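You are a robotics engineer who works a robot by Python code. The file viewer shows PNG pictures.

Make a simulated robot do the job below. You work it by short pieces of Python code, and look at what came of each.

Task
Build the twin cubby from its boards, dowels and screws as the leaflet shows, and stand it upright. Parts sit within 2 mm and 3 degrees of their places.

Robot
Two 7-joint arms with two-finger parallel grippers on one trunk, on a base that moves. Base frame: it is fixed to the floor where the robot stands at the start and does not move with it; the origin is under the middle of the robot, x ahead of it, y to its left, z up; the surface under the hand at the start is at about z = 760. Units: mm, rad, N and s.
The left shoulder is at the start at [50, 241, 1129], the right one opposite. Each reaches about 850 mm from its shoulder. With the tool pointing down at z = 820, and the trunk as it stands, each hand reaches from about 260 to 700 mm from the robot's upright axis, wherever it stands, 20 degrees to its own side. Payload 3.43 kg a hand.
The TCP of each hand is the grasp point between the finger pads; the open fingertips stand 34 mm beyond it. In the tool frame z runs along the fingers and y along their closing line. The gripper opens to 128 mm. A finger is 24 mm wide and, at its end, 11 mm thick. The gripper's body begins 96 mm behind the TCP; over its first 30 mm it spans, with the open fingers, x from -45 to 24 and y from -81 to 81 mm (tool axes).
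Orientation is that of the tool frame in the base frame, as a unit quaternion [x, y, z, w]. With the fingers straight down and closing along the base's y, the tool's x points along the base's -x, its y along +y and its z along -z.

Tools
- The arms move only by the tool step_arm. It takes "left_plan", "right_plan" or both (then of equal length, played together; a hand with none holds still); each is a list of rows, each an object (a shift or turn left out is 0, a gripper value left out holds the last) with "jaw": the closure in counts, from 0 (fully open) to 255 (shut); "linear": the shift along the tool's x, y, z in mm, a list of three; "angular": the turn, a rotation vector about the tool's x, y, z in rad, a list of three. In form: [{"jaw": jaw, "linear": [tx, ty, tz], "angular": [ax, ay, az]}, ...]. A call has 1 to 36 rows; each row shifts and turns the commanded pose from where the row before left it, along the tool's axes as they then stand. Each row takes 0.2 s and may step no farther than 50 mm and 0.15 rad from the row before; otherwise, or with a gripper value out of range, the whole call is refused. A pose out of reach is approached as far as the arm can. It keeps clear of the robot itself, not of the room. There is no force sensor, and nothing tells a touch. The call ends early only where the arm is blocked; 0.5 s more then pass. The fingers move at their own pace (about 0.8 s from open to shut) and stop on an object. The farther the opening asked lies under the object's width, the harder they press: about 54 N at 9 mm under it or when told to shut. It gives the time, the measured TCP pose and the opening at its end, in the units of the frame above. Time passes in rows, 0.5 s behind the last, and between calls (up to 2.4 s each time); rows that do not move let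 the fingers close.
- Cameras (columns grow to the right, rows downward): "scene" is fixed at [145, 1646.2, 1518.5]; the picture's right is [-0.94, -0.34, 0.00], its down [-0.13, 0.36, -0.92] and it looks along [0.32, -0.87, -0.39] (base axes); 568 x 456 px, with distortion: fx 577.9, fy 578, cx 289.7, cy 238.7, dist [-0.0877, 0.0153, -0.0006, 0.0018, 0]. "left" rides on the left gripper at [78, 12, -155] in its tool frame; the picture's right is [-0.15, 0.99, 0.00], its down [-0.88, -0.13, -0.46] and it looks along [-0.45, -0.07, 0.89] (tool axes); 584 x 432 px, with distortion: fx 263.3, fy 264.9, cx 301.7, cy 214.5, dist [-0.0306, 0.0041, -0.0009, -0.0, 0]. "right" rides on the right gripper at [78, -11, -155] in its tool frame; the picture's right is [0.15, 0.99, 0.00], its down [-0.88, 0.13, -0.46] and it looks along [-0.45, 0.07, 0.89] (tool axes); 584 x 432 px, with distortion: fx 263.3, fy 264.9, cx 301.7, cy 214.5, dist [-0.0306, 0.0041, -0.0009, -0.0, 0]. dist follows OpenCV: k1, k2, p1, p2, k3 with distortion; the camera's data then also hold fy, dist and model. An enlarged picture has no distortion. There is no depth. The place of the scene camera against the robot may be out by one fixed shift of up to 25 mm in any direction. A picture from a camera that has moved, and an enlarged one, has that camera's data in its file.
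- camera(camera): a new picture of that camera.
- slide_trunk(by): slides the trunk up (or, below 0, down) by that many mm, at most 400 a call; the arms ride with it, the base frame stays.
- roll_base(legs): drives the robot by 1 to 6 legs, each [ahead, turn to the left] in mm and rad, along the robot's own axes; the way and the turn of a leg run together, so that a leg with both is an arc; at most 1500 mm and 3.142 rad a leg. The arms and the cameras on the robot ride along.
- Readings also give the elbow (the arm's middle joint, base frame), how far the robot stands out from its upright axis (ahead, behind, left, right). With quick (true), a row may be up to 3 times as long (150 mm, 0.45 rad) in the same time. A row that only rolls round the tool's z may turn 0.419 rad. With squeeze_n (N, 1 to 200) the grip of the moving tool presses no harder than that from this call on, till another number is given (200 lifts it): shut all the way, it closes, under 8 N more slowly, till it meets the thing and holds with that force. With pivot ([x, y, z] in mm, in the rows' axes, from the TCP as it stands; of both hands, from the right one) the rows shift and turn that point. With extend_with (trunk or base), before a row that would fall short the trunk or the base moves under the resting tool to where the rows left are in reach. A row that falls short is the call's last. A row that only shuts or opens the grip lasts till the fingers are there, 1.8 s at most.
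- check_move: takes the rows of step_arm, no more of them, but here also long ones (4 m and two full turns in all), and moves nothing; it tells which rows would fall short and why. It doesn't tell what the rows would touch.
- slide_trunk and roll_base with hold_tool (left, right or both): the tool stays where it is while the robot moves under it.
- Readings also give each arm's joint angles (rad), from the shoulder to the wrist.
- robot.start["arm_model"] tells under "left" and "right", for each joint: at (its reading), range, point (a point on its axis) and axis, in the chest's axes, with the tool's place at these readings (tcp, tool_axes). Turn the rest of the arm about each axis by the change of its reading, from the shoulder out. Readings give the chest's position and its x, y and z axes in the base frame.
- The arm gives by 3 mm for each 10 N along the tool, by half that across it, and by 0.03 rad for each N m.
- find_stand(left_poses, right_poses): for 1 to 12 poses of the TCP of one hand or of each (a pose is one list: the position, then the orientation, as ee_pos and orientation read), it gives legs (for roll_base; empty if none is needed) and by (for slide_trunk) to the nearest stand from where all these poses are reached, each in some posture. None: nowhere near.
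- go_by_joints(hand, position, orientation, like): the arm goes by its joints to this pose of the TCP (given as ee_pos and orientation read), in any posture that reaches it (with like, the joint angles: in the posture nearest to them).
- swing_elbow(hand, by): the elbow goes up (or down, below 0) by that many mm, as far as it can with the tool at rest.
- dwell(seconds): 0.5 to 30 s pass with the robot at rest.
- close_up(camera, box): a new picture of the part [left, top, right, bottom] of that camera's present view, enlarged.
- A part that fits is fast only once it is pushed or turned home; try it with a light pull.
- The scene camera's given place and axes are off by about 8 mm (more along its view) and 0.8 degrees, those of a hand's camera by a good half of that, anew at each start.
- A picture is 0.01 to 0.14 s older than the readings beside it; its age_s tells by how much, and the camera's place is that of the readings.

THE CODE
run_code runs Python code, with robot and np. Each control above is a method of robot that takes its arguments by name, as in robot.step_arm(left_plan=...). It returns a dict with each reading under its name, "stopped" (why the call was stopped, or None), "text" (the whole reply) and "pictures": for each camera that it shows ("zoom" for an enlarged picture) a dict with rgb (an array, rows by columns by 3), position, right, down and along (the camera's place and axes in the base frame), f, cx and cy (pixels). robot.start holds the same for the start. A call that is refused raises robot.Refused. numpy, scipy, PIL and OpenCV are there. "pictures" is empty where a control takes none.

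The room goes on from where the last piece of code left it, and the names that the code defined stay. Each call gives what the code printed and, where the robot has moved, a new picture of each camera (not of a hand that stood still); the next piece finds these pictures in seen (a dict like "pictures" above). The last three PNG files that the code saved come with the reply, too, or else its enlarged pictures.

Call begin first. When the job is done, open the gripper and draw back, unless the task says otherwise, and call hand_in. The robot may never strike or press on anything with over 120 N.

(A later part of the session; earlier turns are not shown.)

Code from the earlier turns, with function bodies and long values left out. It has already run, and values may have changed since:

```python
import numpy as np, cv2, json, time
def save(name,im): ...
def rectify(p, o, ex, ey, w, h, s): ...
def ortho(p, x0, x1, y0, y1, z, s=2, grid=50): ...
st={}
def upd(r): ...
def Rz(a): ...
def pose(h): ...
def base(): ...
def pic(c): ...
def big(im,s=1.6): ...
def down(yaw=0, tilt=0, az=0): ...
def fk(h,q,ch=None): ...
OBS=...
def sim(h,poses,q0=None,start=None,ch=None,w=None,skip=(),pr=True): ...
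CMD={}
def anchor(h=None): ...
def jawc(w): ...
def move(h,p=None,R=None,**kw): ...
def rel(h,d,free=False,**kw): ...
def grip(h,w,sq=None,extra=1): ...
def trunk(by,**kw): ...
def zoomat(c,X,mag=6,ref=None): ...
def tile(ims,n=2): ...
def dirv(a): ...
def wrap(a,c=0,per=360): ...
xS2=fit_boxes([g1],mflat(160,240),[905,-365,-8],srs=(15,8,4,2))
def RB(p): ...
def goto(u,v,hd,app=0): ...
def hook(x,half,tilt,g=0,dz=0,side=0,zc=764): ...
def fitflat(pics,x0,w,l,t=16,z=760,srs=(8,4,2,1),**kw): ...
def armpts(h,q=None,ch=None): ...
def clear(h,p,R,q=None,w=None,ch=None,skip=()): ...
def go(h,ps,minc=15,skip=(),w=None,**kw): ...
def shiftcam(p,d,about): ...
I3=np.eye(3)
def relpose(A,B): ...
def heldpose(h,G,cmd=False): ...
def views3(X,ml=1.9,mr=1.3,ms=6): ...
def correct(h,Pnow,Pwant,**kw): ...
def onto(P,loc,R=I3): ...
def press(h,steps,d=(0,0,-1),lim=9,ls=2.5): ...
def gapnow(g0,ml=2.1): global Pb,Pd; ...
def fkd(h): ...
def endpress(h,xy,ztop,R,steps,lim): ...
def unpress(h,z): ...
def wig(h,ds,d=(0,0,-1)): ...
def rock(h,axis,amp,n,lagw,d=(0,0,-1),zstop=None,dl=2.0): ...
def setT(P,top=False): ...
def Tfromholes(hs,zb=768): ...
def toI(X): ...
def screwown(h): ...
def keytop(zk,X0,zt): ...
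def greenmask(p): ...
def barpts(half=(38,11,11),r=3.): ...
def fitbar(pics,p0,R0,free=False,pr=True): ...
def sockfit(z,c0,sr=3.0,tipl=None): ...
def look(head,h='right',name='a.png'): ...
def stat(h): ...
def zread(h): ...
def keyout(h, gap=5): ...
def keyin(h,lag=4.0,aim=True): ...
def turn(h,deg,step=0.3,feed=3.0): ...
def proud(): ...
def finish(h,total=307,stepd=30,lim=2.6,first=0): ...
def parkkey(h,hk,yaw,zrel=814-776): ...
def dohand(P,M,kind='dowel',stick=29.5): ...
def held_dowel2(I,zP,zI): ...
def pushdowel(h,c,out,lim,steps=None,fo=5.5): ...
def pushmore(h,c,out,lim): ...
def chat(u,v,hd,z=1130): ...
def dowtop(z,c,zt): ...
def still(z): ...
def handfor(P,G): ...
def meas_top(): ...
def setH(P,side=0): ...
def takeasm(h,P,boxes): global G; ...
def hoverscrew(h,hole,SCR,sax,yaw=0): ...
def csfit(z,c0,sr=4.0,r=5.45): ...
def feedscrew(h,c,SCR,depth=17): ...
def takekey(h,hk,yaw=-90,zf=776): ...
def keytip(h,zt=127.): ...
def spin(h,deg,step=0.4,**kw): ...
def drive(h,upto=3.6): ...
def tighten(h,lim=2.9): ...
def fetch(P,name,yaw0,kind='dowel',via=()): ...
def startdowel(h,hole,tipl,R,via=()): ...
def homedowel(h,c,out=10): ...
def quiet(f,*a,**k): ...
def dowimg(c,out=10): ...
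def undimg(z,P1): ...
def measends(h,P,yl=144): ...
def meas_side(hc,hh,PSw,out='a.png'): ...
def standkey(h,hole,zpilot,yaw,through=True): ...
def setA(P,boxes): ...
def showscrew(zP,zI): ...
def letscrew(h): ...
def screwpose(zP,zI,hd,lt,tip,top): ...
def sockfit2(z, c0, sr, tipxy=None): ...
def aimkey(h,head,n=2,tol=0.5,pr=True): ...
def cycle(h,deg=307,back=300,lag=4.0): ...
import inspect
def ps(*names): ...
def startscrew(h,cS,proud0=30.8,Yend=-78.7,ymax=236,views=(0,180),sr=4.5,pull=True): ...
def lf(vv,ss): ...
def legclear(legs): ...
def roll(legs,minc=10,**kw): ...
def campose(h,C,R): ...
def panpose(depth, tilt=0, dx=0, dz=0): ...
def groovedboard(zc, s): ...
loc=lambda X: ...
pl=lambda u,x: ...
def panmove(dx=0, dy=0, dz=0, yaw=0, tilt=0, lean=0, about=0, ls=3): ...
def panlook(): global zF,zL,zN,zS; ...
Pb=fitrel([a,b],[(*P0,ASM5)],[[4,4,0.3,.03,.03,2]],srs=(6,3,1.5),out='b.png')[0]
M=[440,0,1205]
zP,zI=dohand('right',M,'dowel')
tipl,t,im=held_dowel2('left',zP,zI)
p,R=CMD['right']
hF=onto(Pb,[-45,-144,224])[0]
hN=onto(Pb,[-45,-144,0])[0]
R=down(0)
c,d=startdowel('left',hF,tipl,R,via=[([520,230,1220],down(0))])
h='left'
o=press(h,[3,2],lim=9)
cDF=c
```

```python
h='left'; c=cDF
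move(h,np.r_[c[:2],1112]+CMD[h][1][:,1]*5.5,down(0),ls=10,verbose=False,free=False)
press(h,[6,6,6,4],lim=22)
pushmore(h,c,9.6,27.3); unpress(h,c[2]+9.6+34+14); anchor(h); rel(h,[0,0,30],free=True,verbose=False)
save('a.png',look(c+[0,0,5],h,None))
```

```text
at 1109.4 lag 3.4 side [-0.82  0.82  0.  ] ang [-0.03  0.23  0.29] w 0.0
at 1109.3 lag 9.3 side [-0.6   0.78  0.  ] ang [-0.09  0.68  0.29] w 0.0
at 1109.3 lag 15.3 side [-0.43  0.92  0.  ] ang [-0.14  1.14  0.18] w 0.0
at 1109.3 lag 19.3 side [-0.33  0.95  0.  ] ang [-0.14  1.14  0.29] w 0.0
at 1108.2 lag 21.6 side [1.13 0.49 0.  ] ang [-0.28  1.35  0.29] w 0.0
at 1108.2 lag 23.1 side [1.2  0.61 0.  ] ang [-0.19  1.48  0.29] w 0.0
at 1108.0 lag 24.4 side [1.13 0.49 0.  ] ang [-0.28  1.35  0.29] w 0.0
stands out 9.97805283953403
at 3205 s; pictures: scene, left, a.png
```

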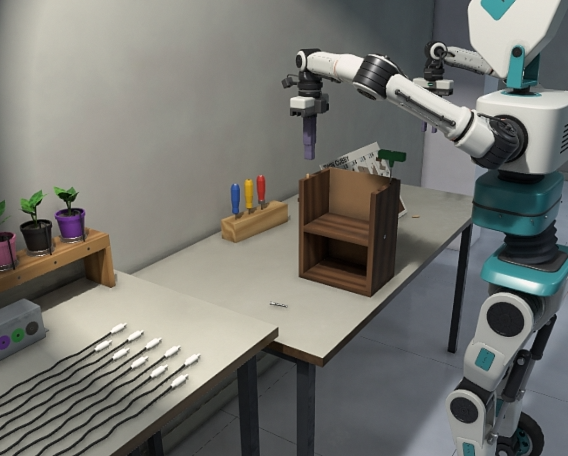

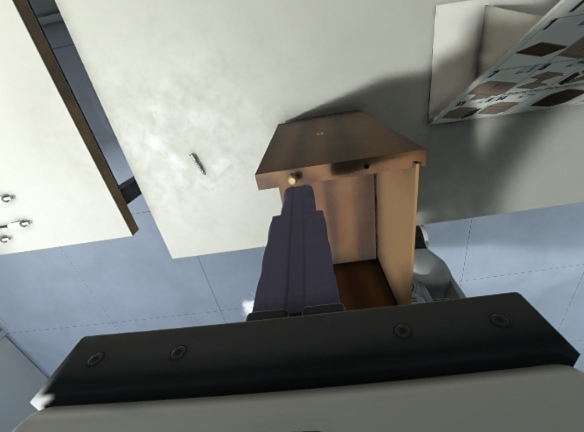

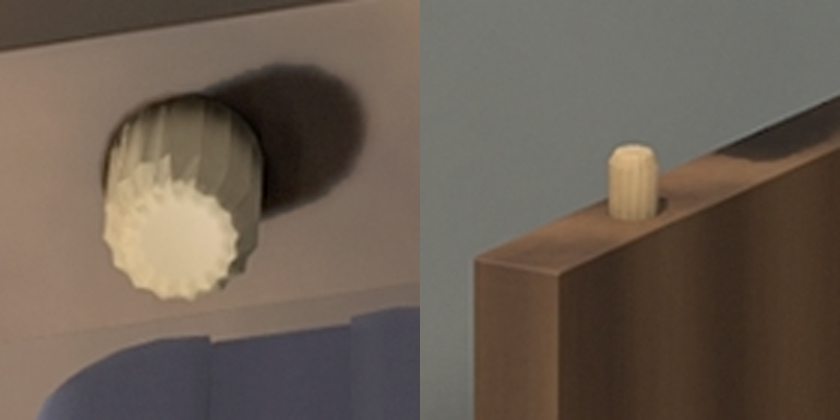

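```python
h='left'; c=cDF
move(h,np.r_[c[:2],1112]+CMD[h][1][:,1]*5.5,down(0),ls=10,verbose=False,free=False)
press(h,[7,7,6,5,3,2,1.5,1.5],lim=26.5)
unpress(h,c[2]+9.6+34+14); anchor(h); rel(h,[0,0,30],free=True,verbose=False)
i1=look(c+[0,0,5],h,None)
go('left',[([560,330,1220],down(0)),([470,400,1230],down(-20))],verbose=False)
fetch('right','d3',45,'dowel',via=[([450,-320,1000],down(45))])
zP,zI=dohand('right',M,'dowel')
tipl,t,im=held_dowel2('left',zP,zI); save('a.png',tile([i1,big(im,1.5)],1))
```

```text
at 1107.3 lag 2.3 side [-0.01 -0.09  0.  ] ang [-0.16  0.33 -0.05] w 0.0
at 1107.3 lag 9.3 side [ 0.09 -0.07  0.  ] ang [-0.28  0.43 -0.05] w 0.0
at 1107.2 lag 15.2 side [0.16 0.05 0.  ] ang [-0.21  0.78 -0.16] w 0.0
at 1107.2 lag 20.2 side [0.26 0.08 0.  ] ang [-0.36  1.   -0.05] w 0.0
at 1107.2 lag 23.2 side [0.36 0.1  0.  ] ang [-0.48  1.09 -0.05] w 0.0
at 1107.2 lag 25.2 side [0.81 0.73 0.  ] ang [-0.64  1.42 -0.16] w 0.0
at 1106.8 lag 26.3 side [0.81 0.73 0.  ] ang [-0.64  1.42 -0.16] w 0.0
at 1106.8 lag 27.8 side [0.52 0.25 0.  ] ang [-0.64  1.42 -0.16] w 0.0
sim ikerr 0.0 clear 77 top margin 0.03 min|j6| 1.82 end q [ 2.26  1.01 -1.75  1.57 -1.2   1.98  0.32]
sim ikerr 0.0 clear 62 leaflet margin 0.45 min|j6| 1.30 end q [ 1.35  1.   -1.64  1.37 -1.64  1.3  -0.44]
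sim ikerr 0.0 clear 32 leaflet margin 0.76 min|j6| 1.10 end q [ 1.31  0.91 -1.81  1.22 -1.58  1.1  -0.48]
dowel [ 511.61 -348.56] ang -137.7 len 30.9 wid 8.4
dowel [ 512.08 -348.7 ] ang -137.8 len 31.0 wid 8.3
right at [ 501.45 -358.76  794.7 ] err [0.26 0.65 0.  ] [ 0.2   0.11 -0.18] w 30.3 t 3221.2
right grip 6.1
width after lift 6.1
sim ikerr 0.0 clear 76 key margin 0.62 min|j6| 1.39 end q [ 2.03  0.81 -1.44  1.58 -0.74  1.39  0.93]
sim ikerr 0.0 clear 83 leaflet margin 0.04 min|j6| 1.31 end q [ 1.77  0.82 -1.27  1.73 -0.93  1.31 -0.55]
left grip 6.2
right grip 26.1
dowel by other camera x 1.30 z 53.49 tilt 0 (score 0.70); own camera x 1.23
at 3237 s; pictures: scene, right, left, find.png, a.png
```

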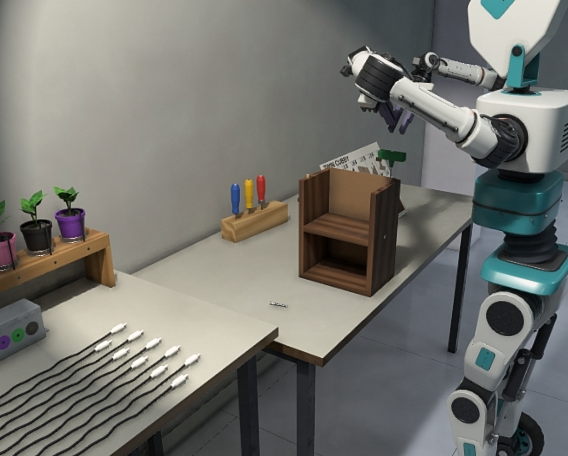

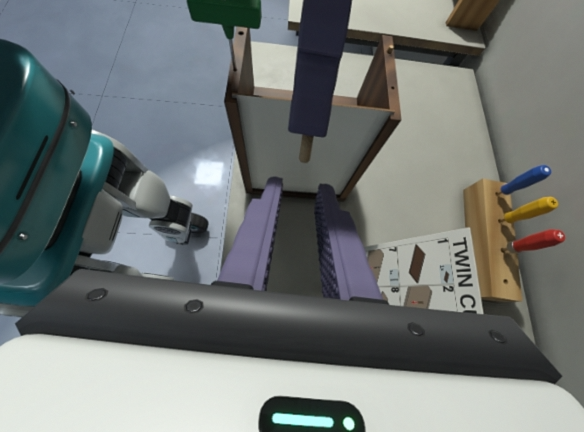

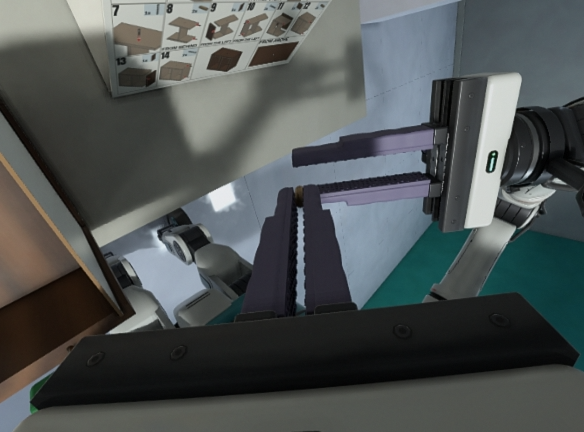

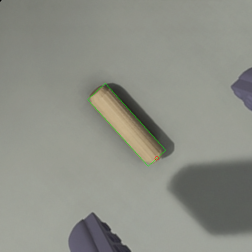

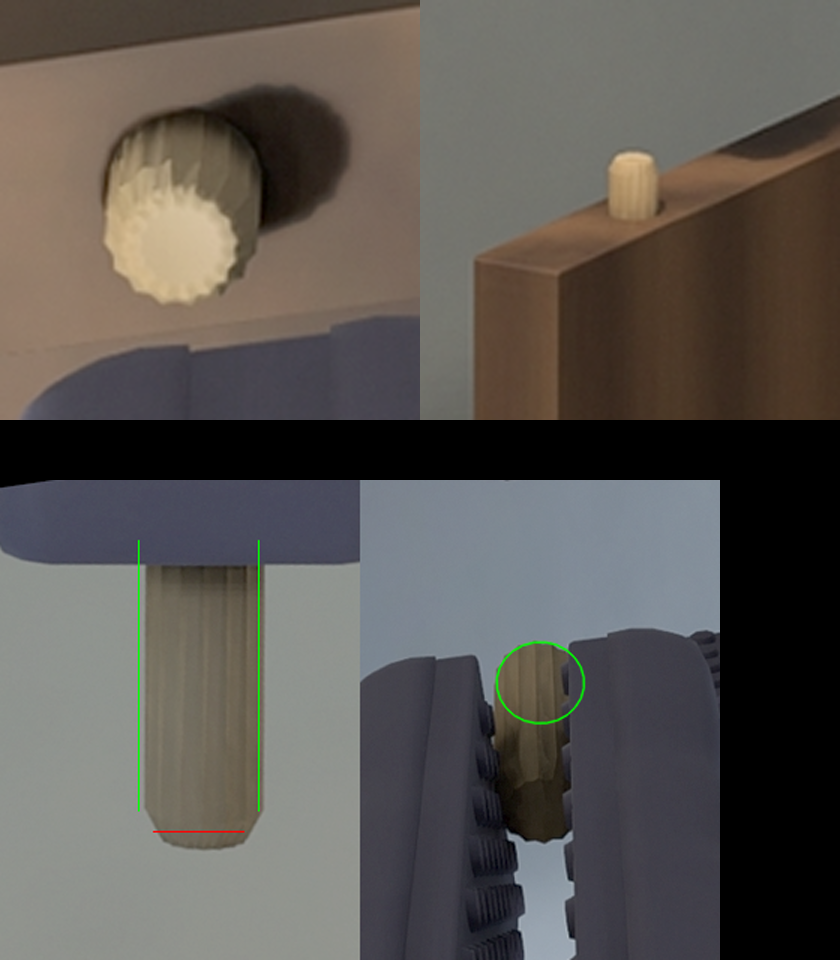

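```python
p,R=CMD['right']; go('right',[(p-R[:,2]*60+[0,-60,0],R),([430,-230,1180],down(20))],verbose=False,minc=5)
R=down(0)
print(clear('left',hN+[0,0,43],R,w=26,skip=('bottom','top','panel')))
c,d=startdowel('left',hN,tipl,R,via=[([470,220,1240],down(0)),([420,310,1215],down(0))])
```

```text
sim ikerr 0.0 clear 40 other hand margin 0.12 min|j6| 1.42 end q [ 2.02  0.94 -1.56  1.75 -1.23  1.88  0.45]
(26.40450095347314, 'key')
sim ikerr 0.0 clear 34 key margin 0.12 min|j6| 1.81 end q [ 2.14  1.06 -1.58  2.16 -1.06  1.81  1.22]
hole [ 371.83  297.67 1064.02] r 4.20 q 1.00 tool-cmd [-0.37  0.35  0.22]
at 1116.4 lag 0.9 side [0.12 0.84 0.  ] ang [-0.13  0.1   0.06] w 6.2
at 1114.0 lag 2.5 side [-0.07 -1.69  0.  ] ang [-0.01  0.11  0.06] w 6.2
at 1112.6 lag 4.1 side [-0.58 -0.89  0.  ] ang [0.07 0.36 0.06] w 6.2
depth 4.9
at 3249 s; pictures: scene, right, left, a.png
```

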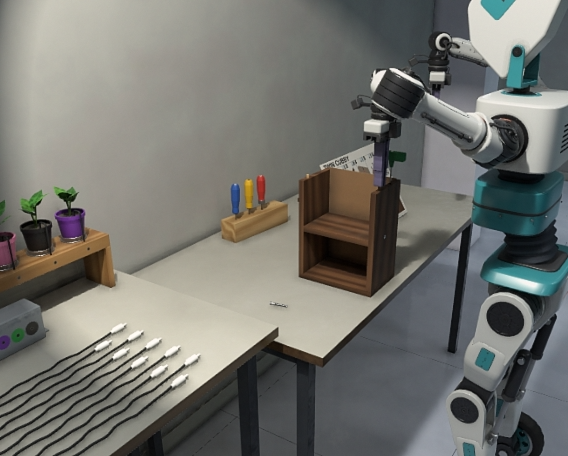

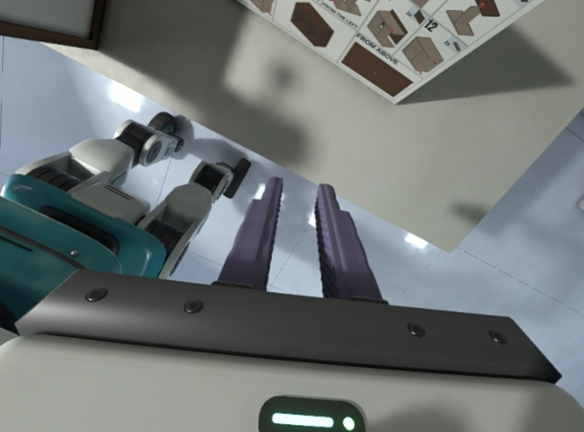

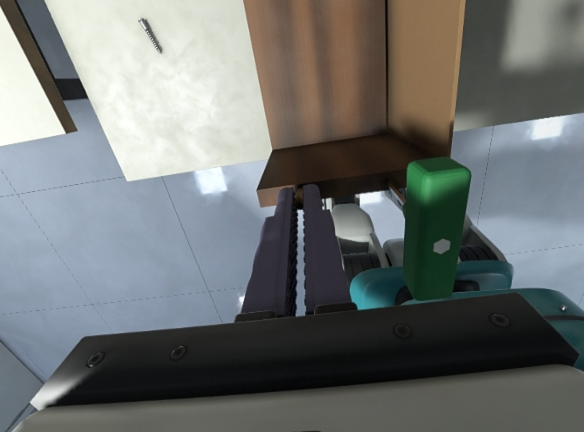

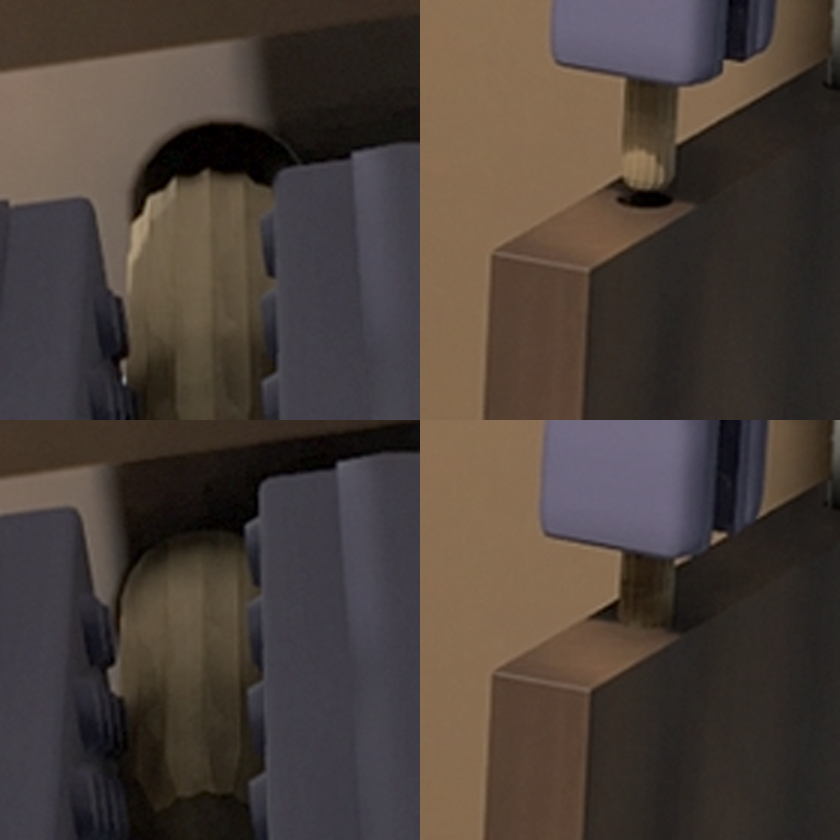

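```python
h='left'
o=press(h,[3,2],lim=9); print('depth %.1f'%(c[2]+tipl[2]-o[-1][0]))
unpress(h,zread(h)-1)
grip(h,26,extra=2); rel(h,[0,0,25],ls=12,verbose=False); grip(h,0,200,1)
pushdowel(h,c,9.0,18); pushmore(h,c,8.8,26.3); unpress(h,c[2]+9.6+34+14); anchor(h); rel(h,[0,0,30],free=True,verbose=False)
cDN=c
save('a.png',look(c+[0,0,5],h,None))
```

```text
at 1110.1 lag 4.6 side [-0.24 -0.59  0.  ] ang [-0.04  0.34  0.18] w 6.2
at 1107.9 lag 4.4 side [0.75 0.38 0.  ] ang [-0.27  0.31  0.06] w 6.2
depth 9.6
left grip 26.2
left grip 0.1
at 1128.6 lag 0.7 side [-1.26 -0.45  0.  ] ang [ 0.14 -0.21  0.06] w 0.1
at 1123.8 lag -0.1 side [-1.53 -0.2   0.  ] ang [ 0.14 -0.21  0.06] w 0.1
at 1120.3 lag 0.4 side [-0.82 -0.13  0.  ] ang [ 0.24 -0.09  0.06] w 0.1
at 1119.9 lag 4.0 side [-0.87  0.06  0.  ] ang [0.11 0.01 0.06] w 0.1
at 1118.9 lag 7.0 side [-0.24 -0.39  0.  ] ang [-0.01  0.11  0.06] w 0.1
at 1116.3 lag 8.4 side [-0.53 -0.47  0.  ] ang [-0.03  0.23  0.06] w 0.1
at 1114.9 lag 11.0 side [ 0.07 -0.    0.  ] ang [-0.14  0.21  0.06] w 0.1
at 1113.6 lag 13.7 side [-0.82  0.28  0.  ] ang [-0.4   0.41  0.18] w 0.1
at 1111.4 lag 15.5 side [-0.63 -0.08  0.  ] ang [-0.4   0.41  0.18] w 0.1
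at 1109.4 lag 17.5 side [0.41 0.7  0.  ] ang [-0.31  0.65  0.06] w 0.1
at 1106.8 lag 16.9 side [1.   0.02 0.  ] ang [-0.31  0.65  0.06] w 0.1
stands out 8.780952653564555
stands out 8.780952653564555
at 3263 s; pictures: scene, left, a.png
```

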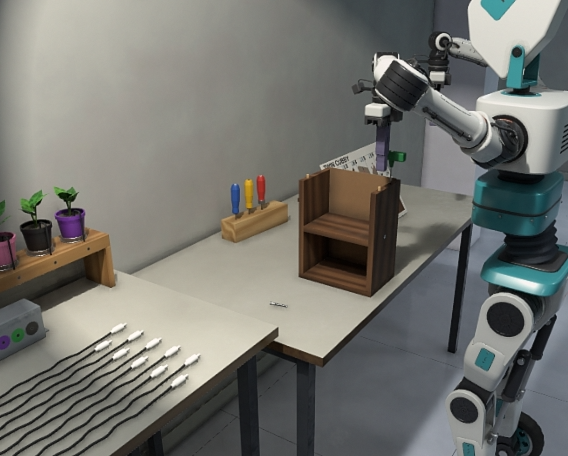

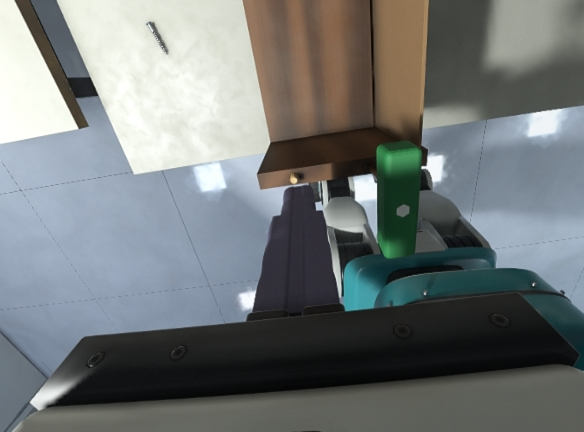

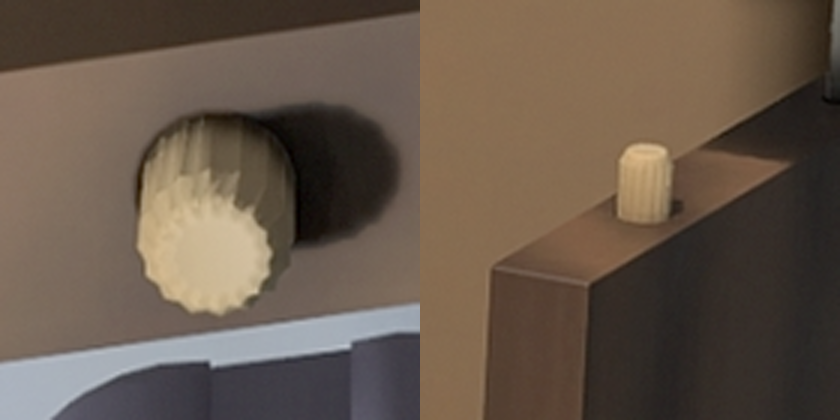

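```python
h='left'; c=cDN
move(h,np.r_[c[:2],1112]+CMD[h][1][:,1]*5.5,down(0),ls=10,verbose=False,free=False)
press(h,[7,7,6,4,2,2,1.5],lim=22)
unpress(h,c[2]+9.6+34+14); anchor(h); rel(h,[0,0,30],free=True,verbose=False)
save('a.png',look(c+[0,0,5],h,None))
```

```text
at 1107.1 lag 2.1 side [-0.6  -1.41  0.  ] ang [-0.27  0.31  0.06] w 0.1
at 1106.9 lag 8.9 side [-0.34 -0.83  0.  ] ang [-0.3   0.54  0.06] w 0.1
at 1107.0 lag 15.0 side [-1.17  0.4   0.  ] ang [-0.68  0.84  0.06] w 0.1
at 1107.1 lag 19.1 side [-1.1   0.11  0.  ] ang [-0.7   0.95  0.06] w 0.1
at 1106.7 lag 20.7 side [-1.1   0.11  0.  ] ang [-0.7   0.95  0.06] w 0.1
at 1106.7 lag 22.7 side [-1.    0.14  0.  ] ang [-0.84  1.17  0.06] w 0.1
at 3272 s; pictures: scene, a.png
```

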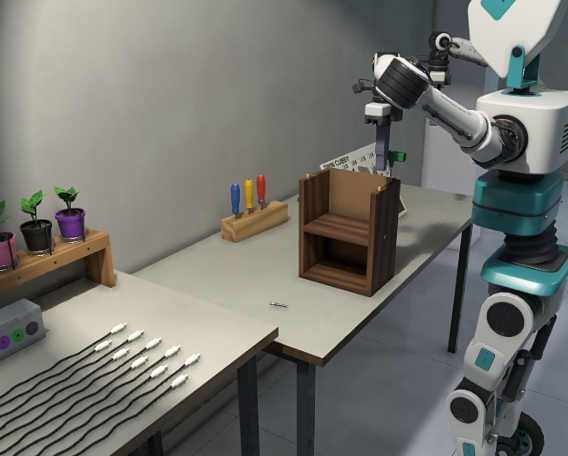

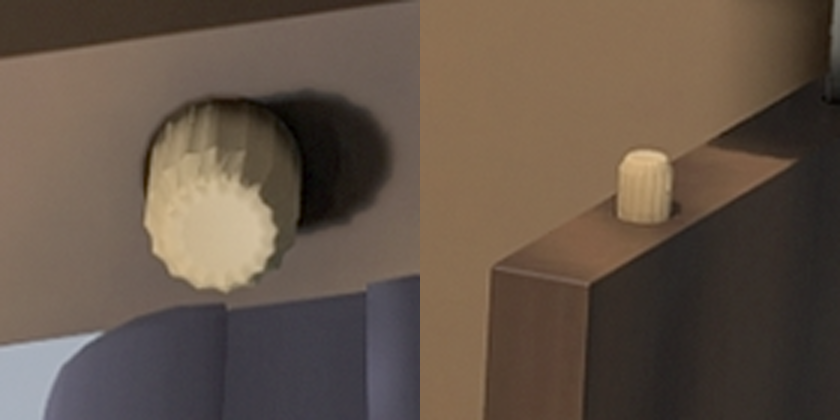

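```python
OBS['dowels']=(onto(Pb,[-45,-149,112])[0],Rz(0.4),[116,4,5])
go('left',[([420,340,1220],down(0)),([430,420,1200],down(-10))],verbose=False,minc=10)
b=base(); print(b, st['chest position'], fk('left',np.array(st['left_joint angles']))[2].round(0))
z=zoomat('scene',RB([0,0,600]),1.5)
im=rectify(z,RB([350,190,1100]),-dirv(b[2]),[0,0,-1],650,1000,0.9).copy()
for x in range(-300,351,50): cv2.line(im,(int((350-x)*.9),0),(int((350-x)*.9),900),(255,255,0) if x==0 else (0,255,255),1) if x%100==0 else None
for zz in (730,760): cv2.line(im,(0,int((1100-zz)*.9)),(585,int((1100-zz)*.9)),(255,0,0),1)
go('right',[(RB([380,-60,1050]),down(b[2]))],verbose=False); upd(robot.dwell(seconds=0.5))
go('right',[(RB([330,-120,1000]),down(b[2]+180-60,20,180))],verbose=False) if False else None
save('a.png',im)
```

```text
sim ikerr 0.0 clear 55 key margin 0.03 min|j6| 1.89 end q [ 2.24  1.18 -1.72  1.78 -1.21  1.98  0.54]
[21.7  75.19 -3.52] [38.9, 67.0, 1228.5] [[  82.  248. 1228.]
 [  86.  312. 1228.]
 [ 113.  395. 1261.]
 [ 194.  580. 1343.]
 [ 276.  540. 1378.]
 [ 432.  421. 1434.]
 [ 432.  421. 1379.]]
sim ikerr 0.0 clear 127 bottom margin 0.56 min|j6| 1.45 end q [ 1.89  0.43 -1.73  1.92 -1.3   1.45  1.45]
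at 3276 s; pictures: scene, right, left, a.png
```

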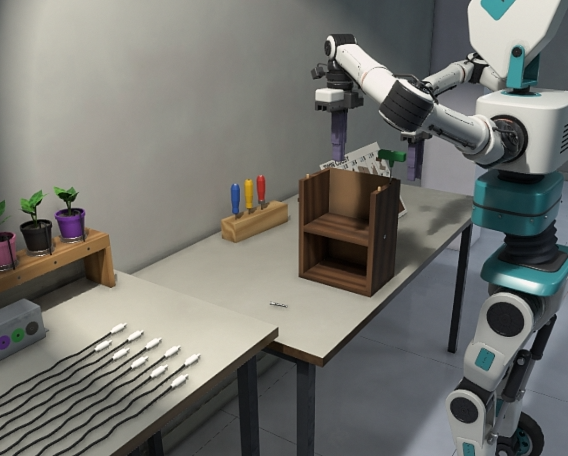

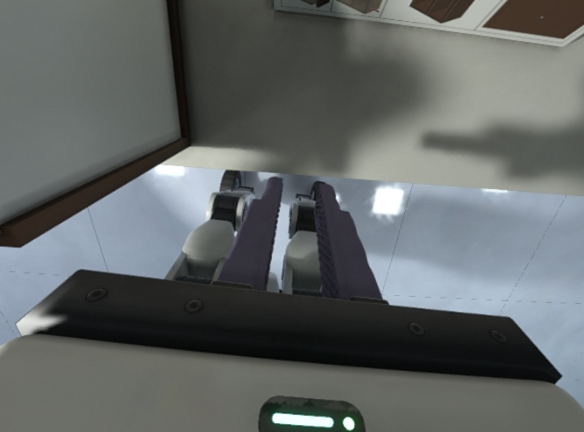

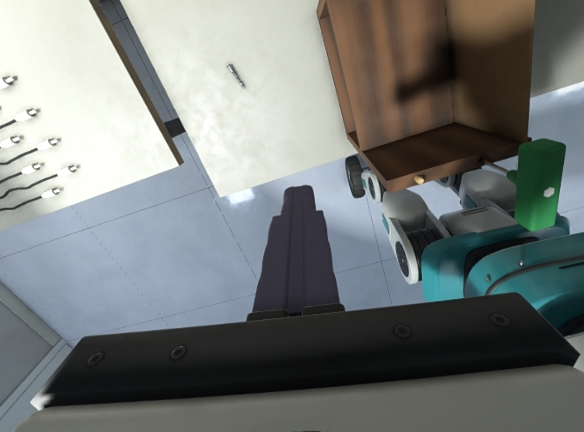

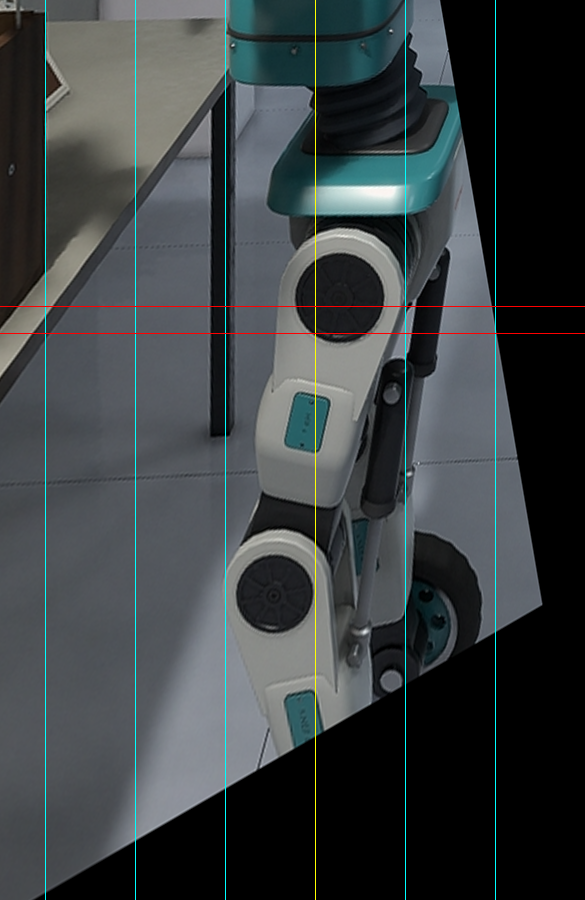

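```python
roll([[-330,0]])
go('left',[(RB([380,200,1120]),down(base()[2]))],verbose=False,jaw=jawc(50))
go('right',[(RB([340,-90,1100]),down(base()[2]))],verbose=False,jaw=jawc(50))
goto(-100,-1350,0,app=200)
print(st['stands out'],st['right_elbow'] if 'right_elbow' in st else [k for k in st if 'elbow' in k])
upd(robot.dwell(seconds=0.5)); a=pic('left'); b=pic('right')
save('a.png',tile([ortho(a,-400,700,-1850,-650,30,0.6,100),ortho(b,-400,700,-1850,-650,30,0.6,100)]))
```

```text
base [-307.     93.06   -3.35] None
sim ikerr 0.0 clear 85 other hand margin 0.37 min|j6| 1.63 end q [ 2.08  0.87 -1.73  2.03 -1.18  1.63  1.15]
sim ikerr 0.0 clear 102 other hand margin 0.43 min|j6| 1.49 end q [ 2.05  0.56 -1.7   2.08 -1.15  1.49  1.48]
base [-305.11   94.16  -89.29] None
base [ -300.38 -1338.98   -90.04] None
base [ -296.63 -1337.92    -0.6 ] None
base [  -99.37 -1342.95    -0.65] None
[480.0, 280.0, 520.0, 448.0] [-245.1, -1721.8, 1355.7]
at 3303 s; pictures: scene, right, left, a.png
```

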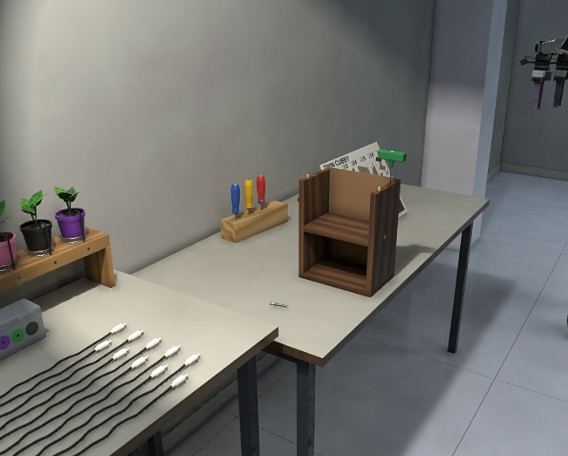

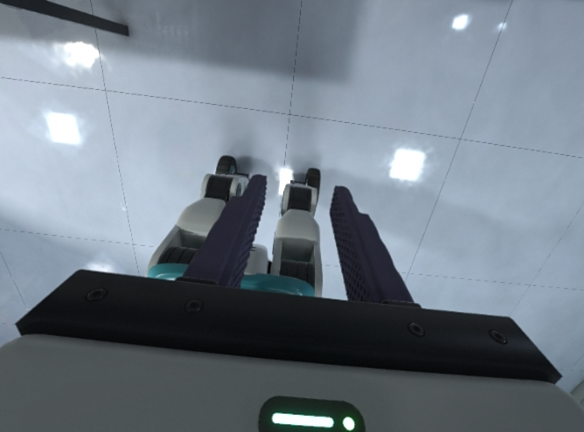

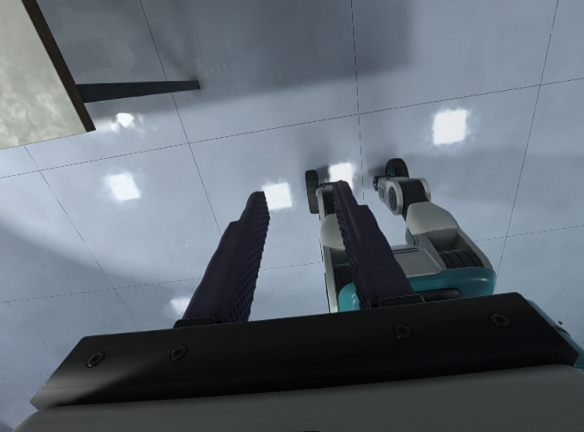

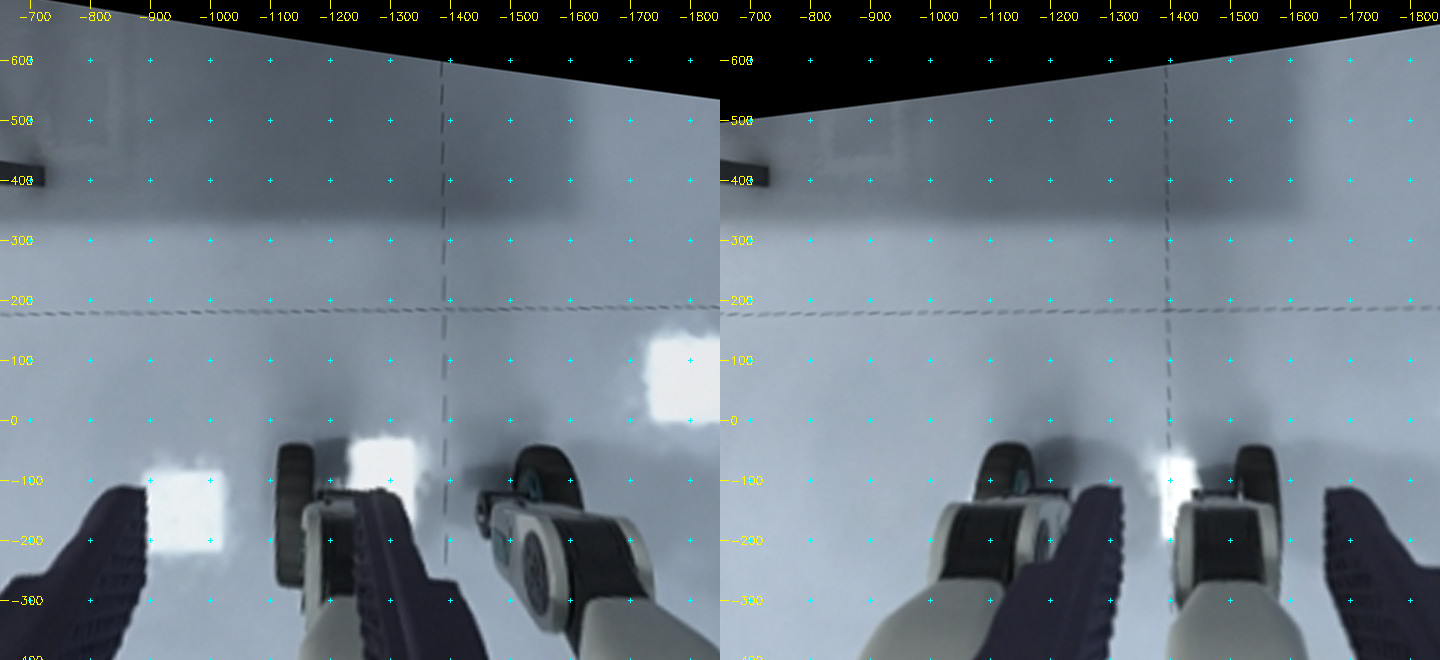

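```python
go('left',[(RB([480,220,1050]),down(0,35,0))],verbose=False); upd(robot.dwell(seconds=0.5)); a=pic('left')
save('a.png',ortho(a,200,1400,-2300,-500,0,0.6,100)); save('b.png',ortho(a,200,1200,-1000,0,760,0.9,100))
print(OBS['wall'])
```

```text
sim ikerr 0.0 clear 120 other hand margin 0.26 min|j6| 1.29 end q [ 1.86  1.   -1.84  2.26 -2.06  1.29  1.37]
([1220, 0, 1200], array([[1., 0., 0.],
       [0., 1., 0.],
       [0., 0., 1.]]), [100, 2000, 1200])
at 3306 s; pictures: scene, left, a.png, b.png
```

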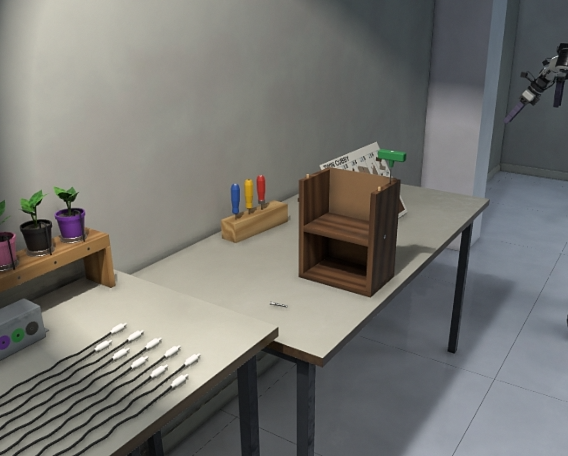

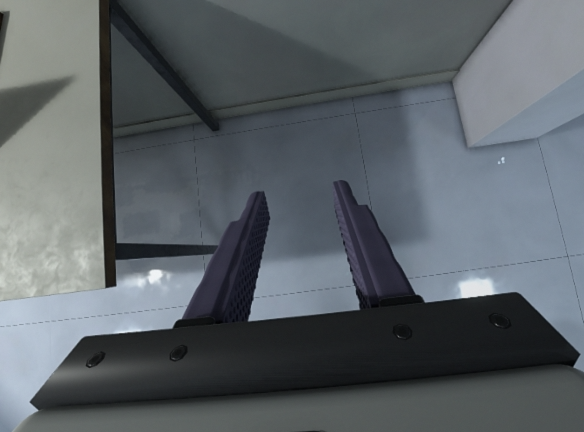

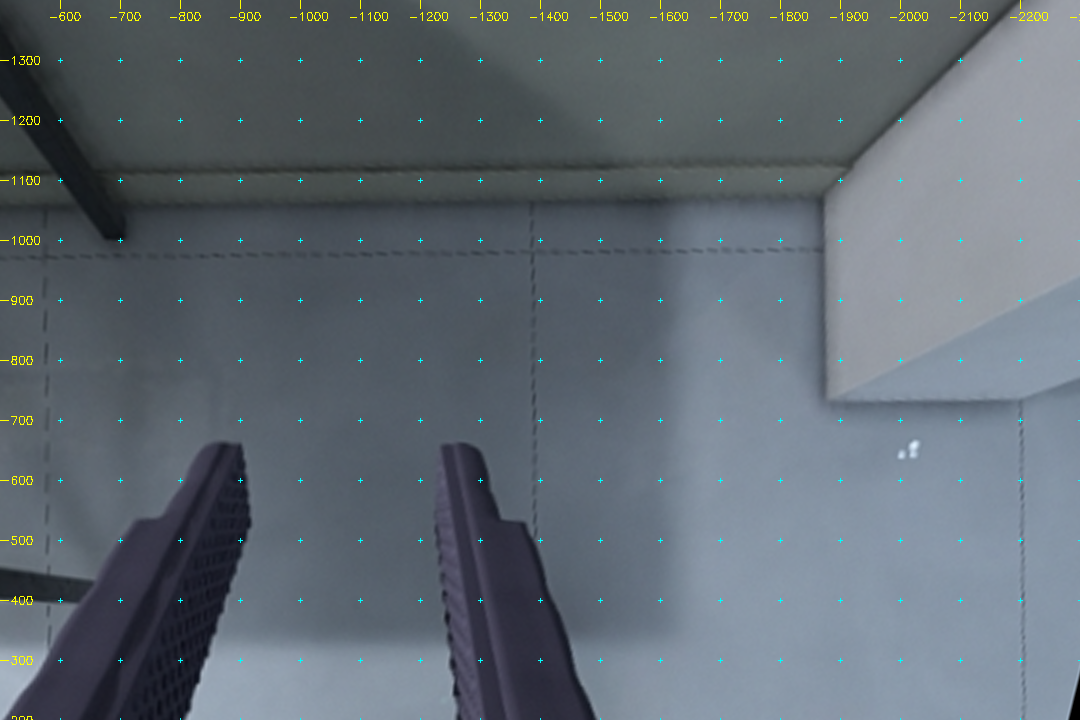

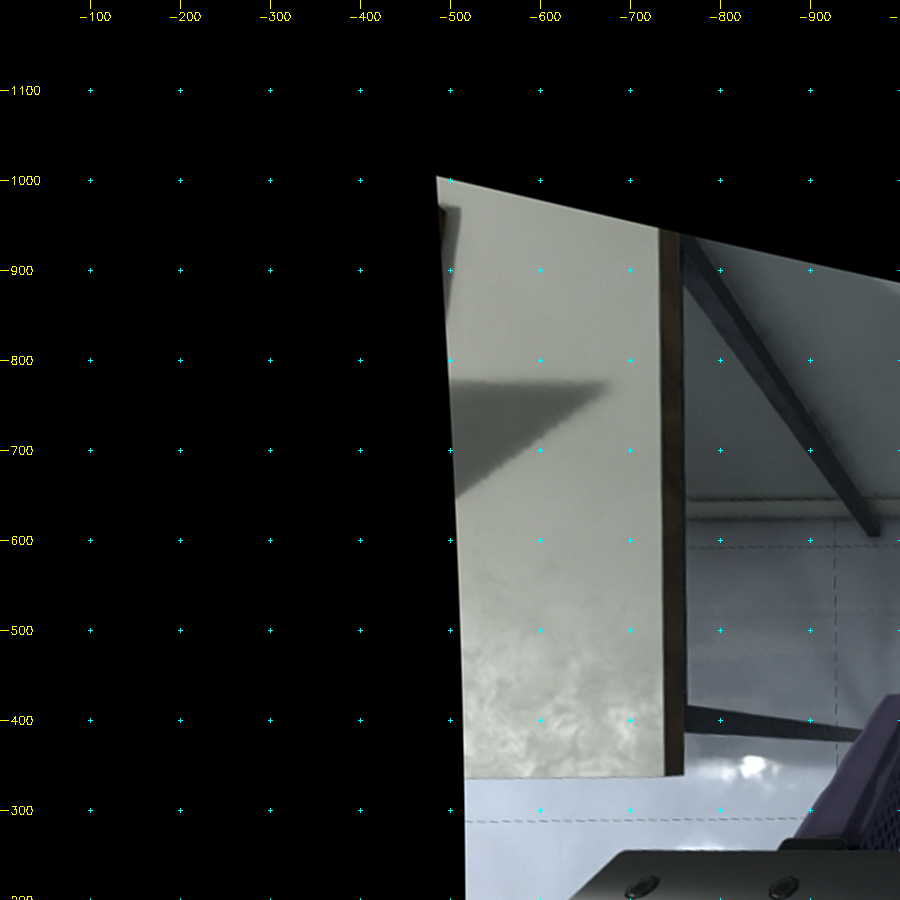

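```python
OBS['wall']=([1165,0,1200],I3,[100,3000,1200]); OBS['pillar']=([900,-2040,1200],I3,[170,170,1200])
OBS['side2']=(np.r_[xS2[:2],768],Rz(xS2[2]),[80,120,8])
go('left',[(RB([380,200,1120]),down(base()[2]))],verbose=False)
trunk(-95)
go('right',[(RB([500,-180,1000]),down(base()[2],10,base()[2])),(RB([640,-245,930]),down(base()[2],22,base()[2]))],verbose=False)
print(st['stands out'],st['right_joint angles'])
roll([[0,-179]]); b=base()
roll([[0,wrap(180+np.degrees(np.arctan2(-1400-b[1],585-b[0]))-b[2])]]); b=base()
roll([[-np.hypot(585-b[0],-1400-b[1]),0]]); b=base()
roll([[0,wrap(86-b[2])]])
print(pose('right')[0],pose('left')[0],armpts('right')[:,0].max(),legclear([[540,0]]))
```

```text
sim ikerr 0.0 clear 113 other hand margin 0.36 min|j6| 1.65 end q [ 2.05  0.86 -1.7   2.02 -1.19  1.65  1.16]
chest 1136.3 None
sim ikerr 0.0 clear 132 other hand margin 0.50 min|j6| 1.24 end q [ 1.67  0.68 -1.69  1.35 -1.73  1.24  0.72]
[667.0, 280.0, 520.0, 487.0] [1.778, 0.665, -1.861, 1.349, -1.625, 1.154, 0.719]
base [ -103.24 -1340.33   181.55] None
base [ -100.   -1337.23   175.07] None
base [  583.1  -1394.48   175.59] None
Traceback (most recent call last):
  File "code316", line 10, in <module>
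    roll([[0,wrap(86-b[2])]])
    ~~~~^^^^^^^^^^^^^^^^^^^^^
RuntimeError: drive not clear: (-9.885559571417843, 'right arm-wall')
at 3327 s; pictures: scene, right, left
```

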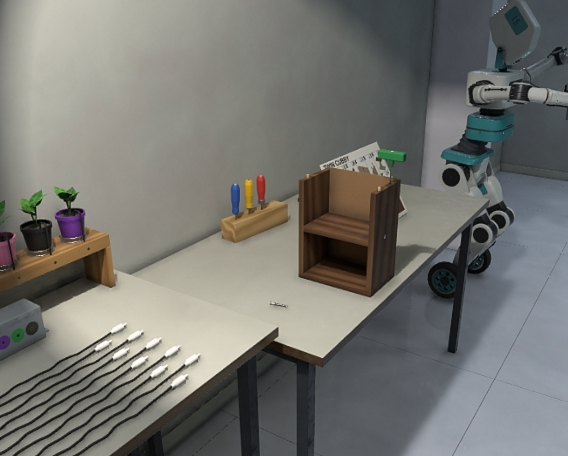

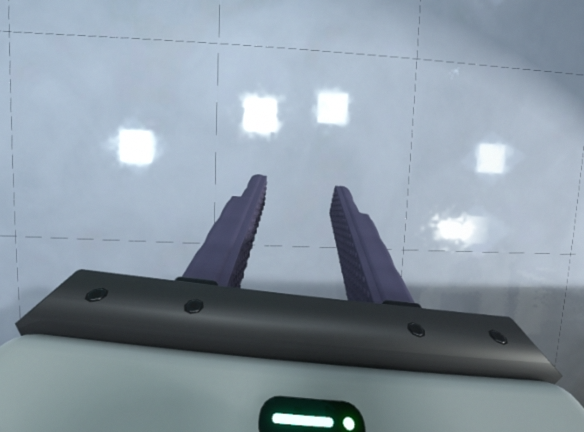

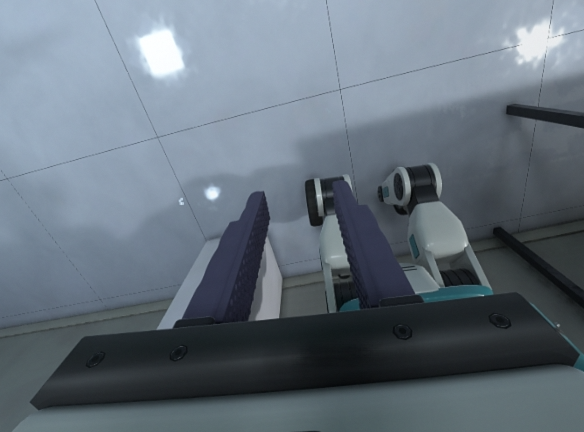

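```python
hd=base()[2]
go('right',[(RB([680,-240,930]),down(hd,18,hd))],verbose=False); print(st['stands out'],st['right_joint angles'])
r=upd(robot.swing_elbow(hand='right',by=70)); anchor('right'); print(st['stands out'],st['right_joint angles'],r.get('stopped'))
print(legclear([[0,wrap(88-hd)],[540,0]]))
```

```text
sim ikerr 0.0 clear 317 other hand margin 0.75 min|j6| 1.25 end q [ 1.69  0.47 -1.75  0.97 -1.56  1.25  0.52]
[723.0, 280.0, 520.0, 428.0] [1.721, 0.457, -1.813, 0.963, -1.515, 1.229, 0.515]
[722.0, 280.0, 520.0, 394.0] [1.977, 0.307, -2.466, 0.969, -0.913, 0.953, 0.407] None
(51.80381533051506, 'right-leaflet')
at 3329 s; pictures: scene, right
```

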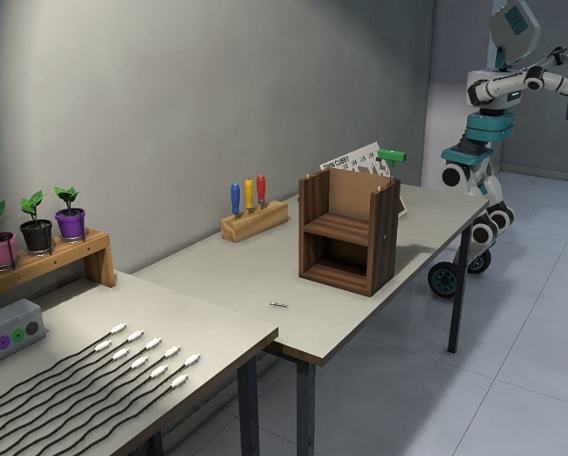

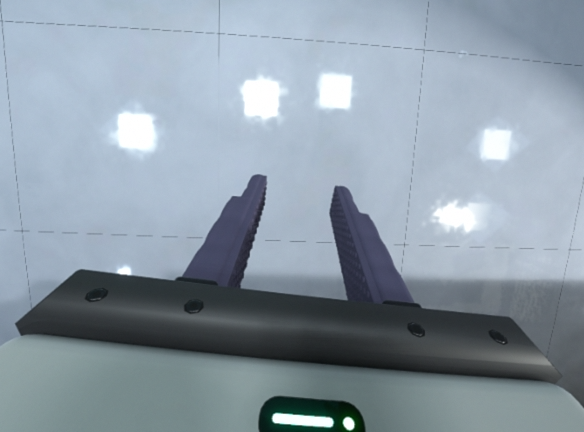

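```python
roll([[0,wrap(88-base()[2])]])
roll([[440,0]])
print(pose('right')[0],pose('left')[0],armpts('right')[:,0].max(),st['stands out'])
upd(robot.dwell(seconds=0.5)); a=pic('right')
save('a.png',ortho(a,720,1120,-560,60,760,1.8,50))
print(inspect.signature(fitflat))
```

```text
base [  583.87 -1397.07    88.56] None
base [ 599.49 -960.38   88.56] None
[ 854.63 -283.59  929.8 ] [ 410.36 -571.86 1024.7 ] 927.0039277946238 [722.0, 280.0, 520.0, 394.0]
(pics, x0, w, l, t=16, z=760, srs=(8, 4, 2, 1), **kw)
at 3339 s; pictures: scene, right, left, a.png
```

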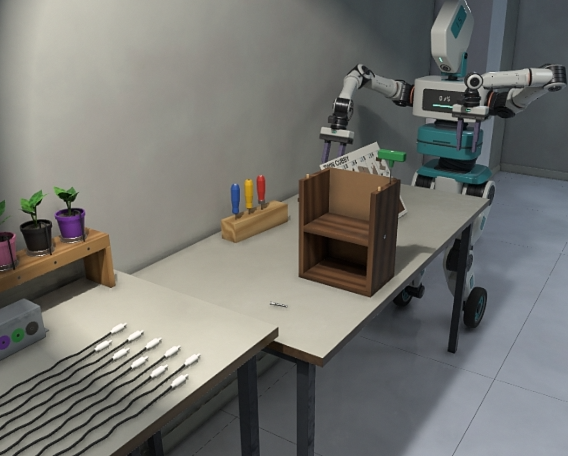

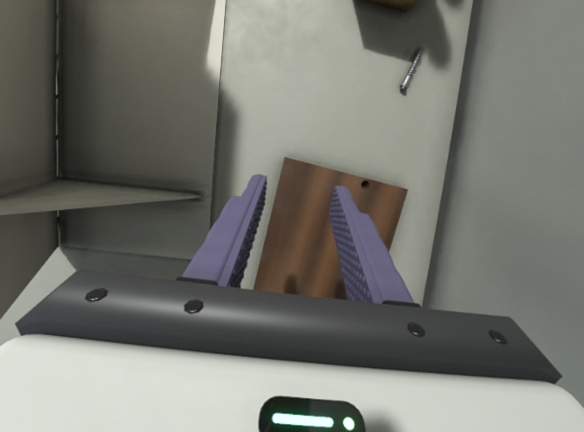

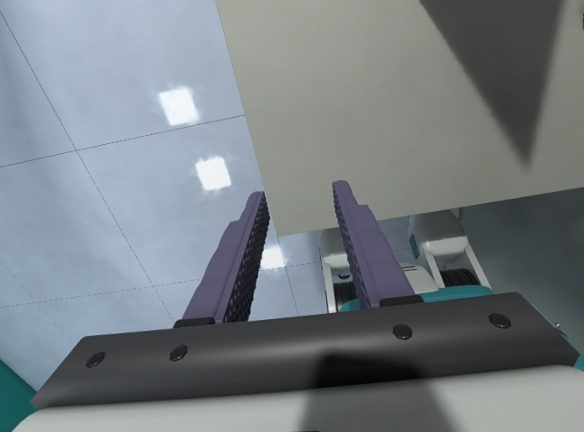

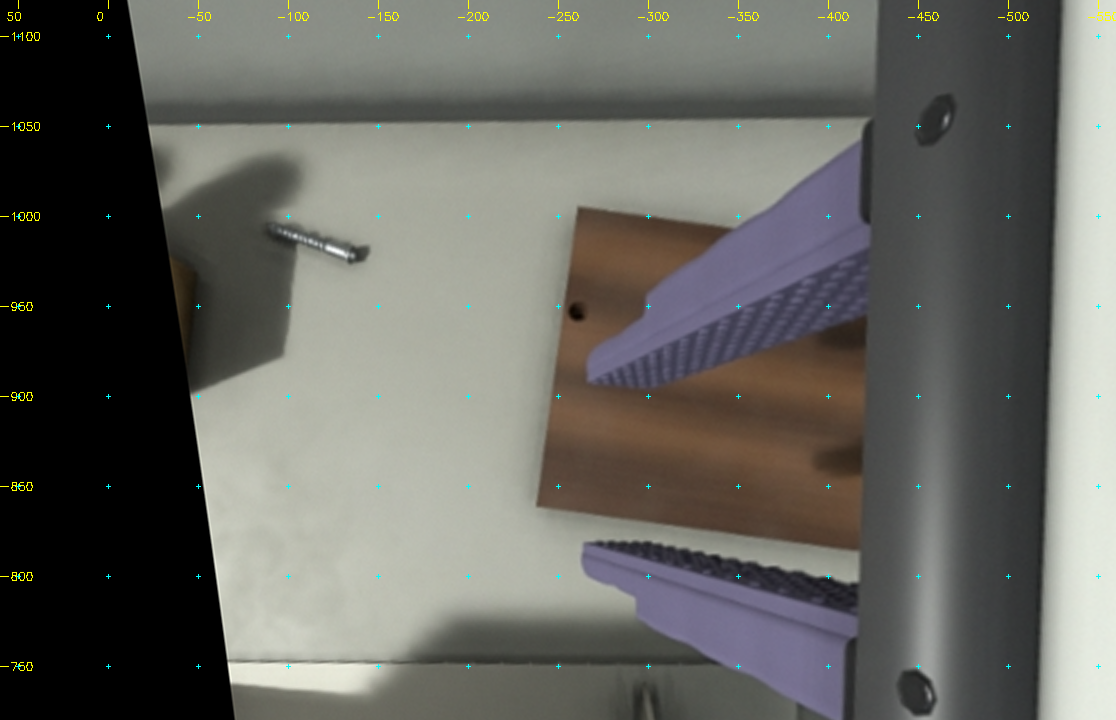

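```python
h='right'
xS2=fitflat([a],xS2,160,240); print(xS2)
roll([[35,0]])
xh=np.array([xS2[0],xS2[1],xS2[2]+90])
pA,RA=hook(xh,120,25,g=5,zc=766); print(pA)
r=sim(h,[(pA+[0,0,70],RA),(pA,RA)],w=90,skip=('table','side2'))
```

```text
fit [ 901.88 -368.5    -7.92    0.68] n 58 inl 1.00 sd [0.38 0.27 0.26 1.1 ]
[ 901.88 -368.5    -7.92]
STOPPED: stopped in leg 1: the robot was blocked (the scanner: something stands in the base's way); the commanded pose is now the measured one
base [ 596.38 -943.32   88.61] stopped in leg 1: the robot was blocked (the scanner: something stands in the base's way); the commanded pose is now the measured one
[ 919.25 -243.53  801.89]
0 [ 919. -244.  872.] ikerr 0.0 clear 34 arm-wall q [ 1.73  0.49 -2.14  0.93 -1.39  0.89  0.56] elb [ 976. -624. 1165.]
1 [ 919. -244.  802.] ikerr 0.0 clear 35 arm-wall q [ 1.52  0.48 -1.97  0.84 -1.55  0.85  0.56] elb [ 971. -620. 1110.]
at 3342 s; pictures: scene, right, left
```

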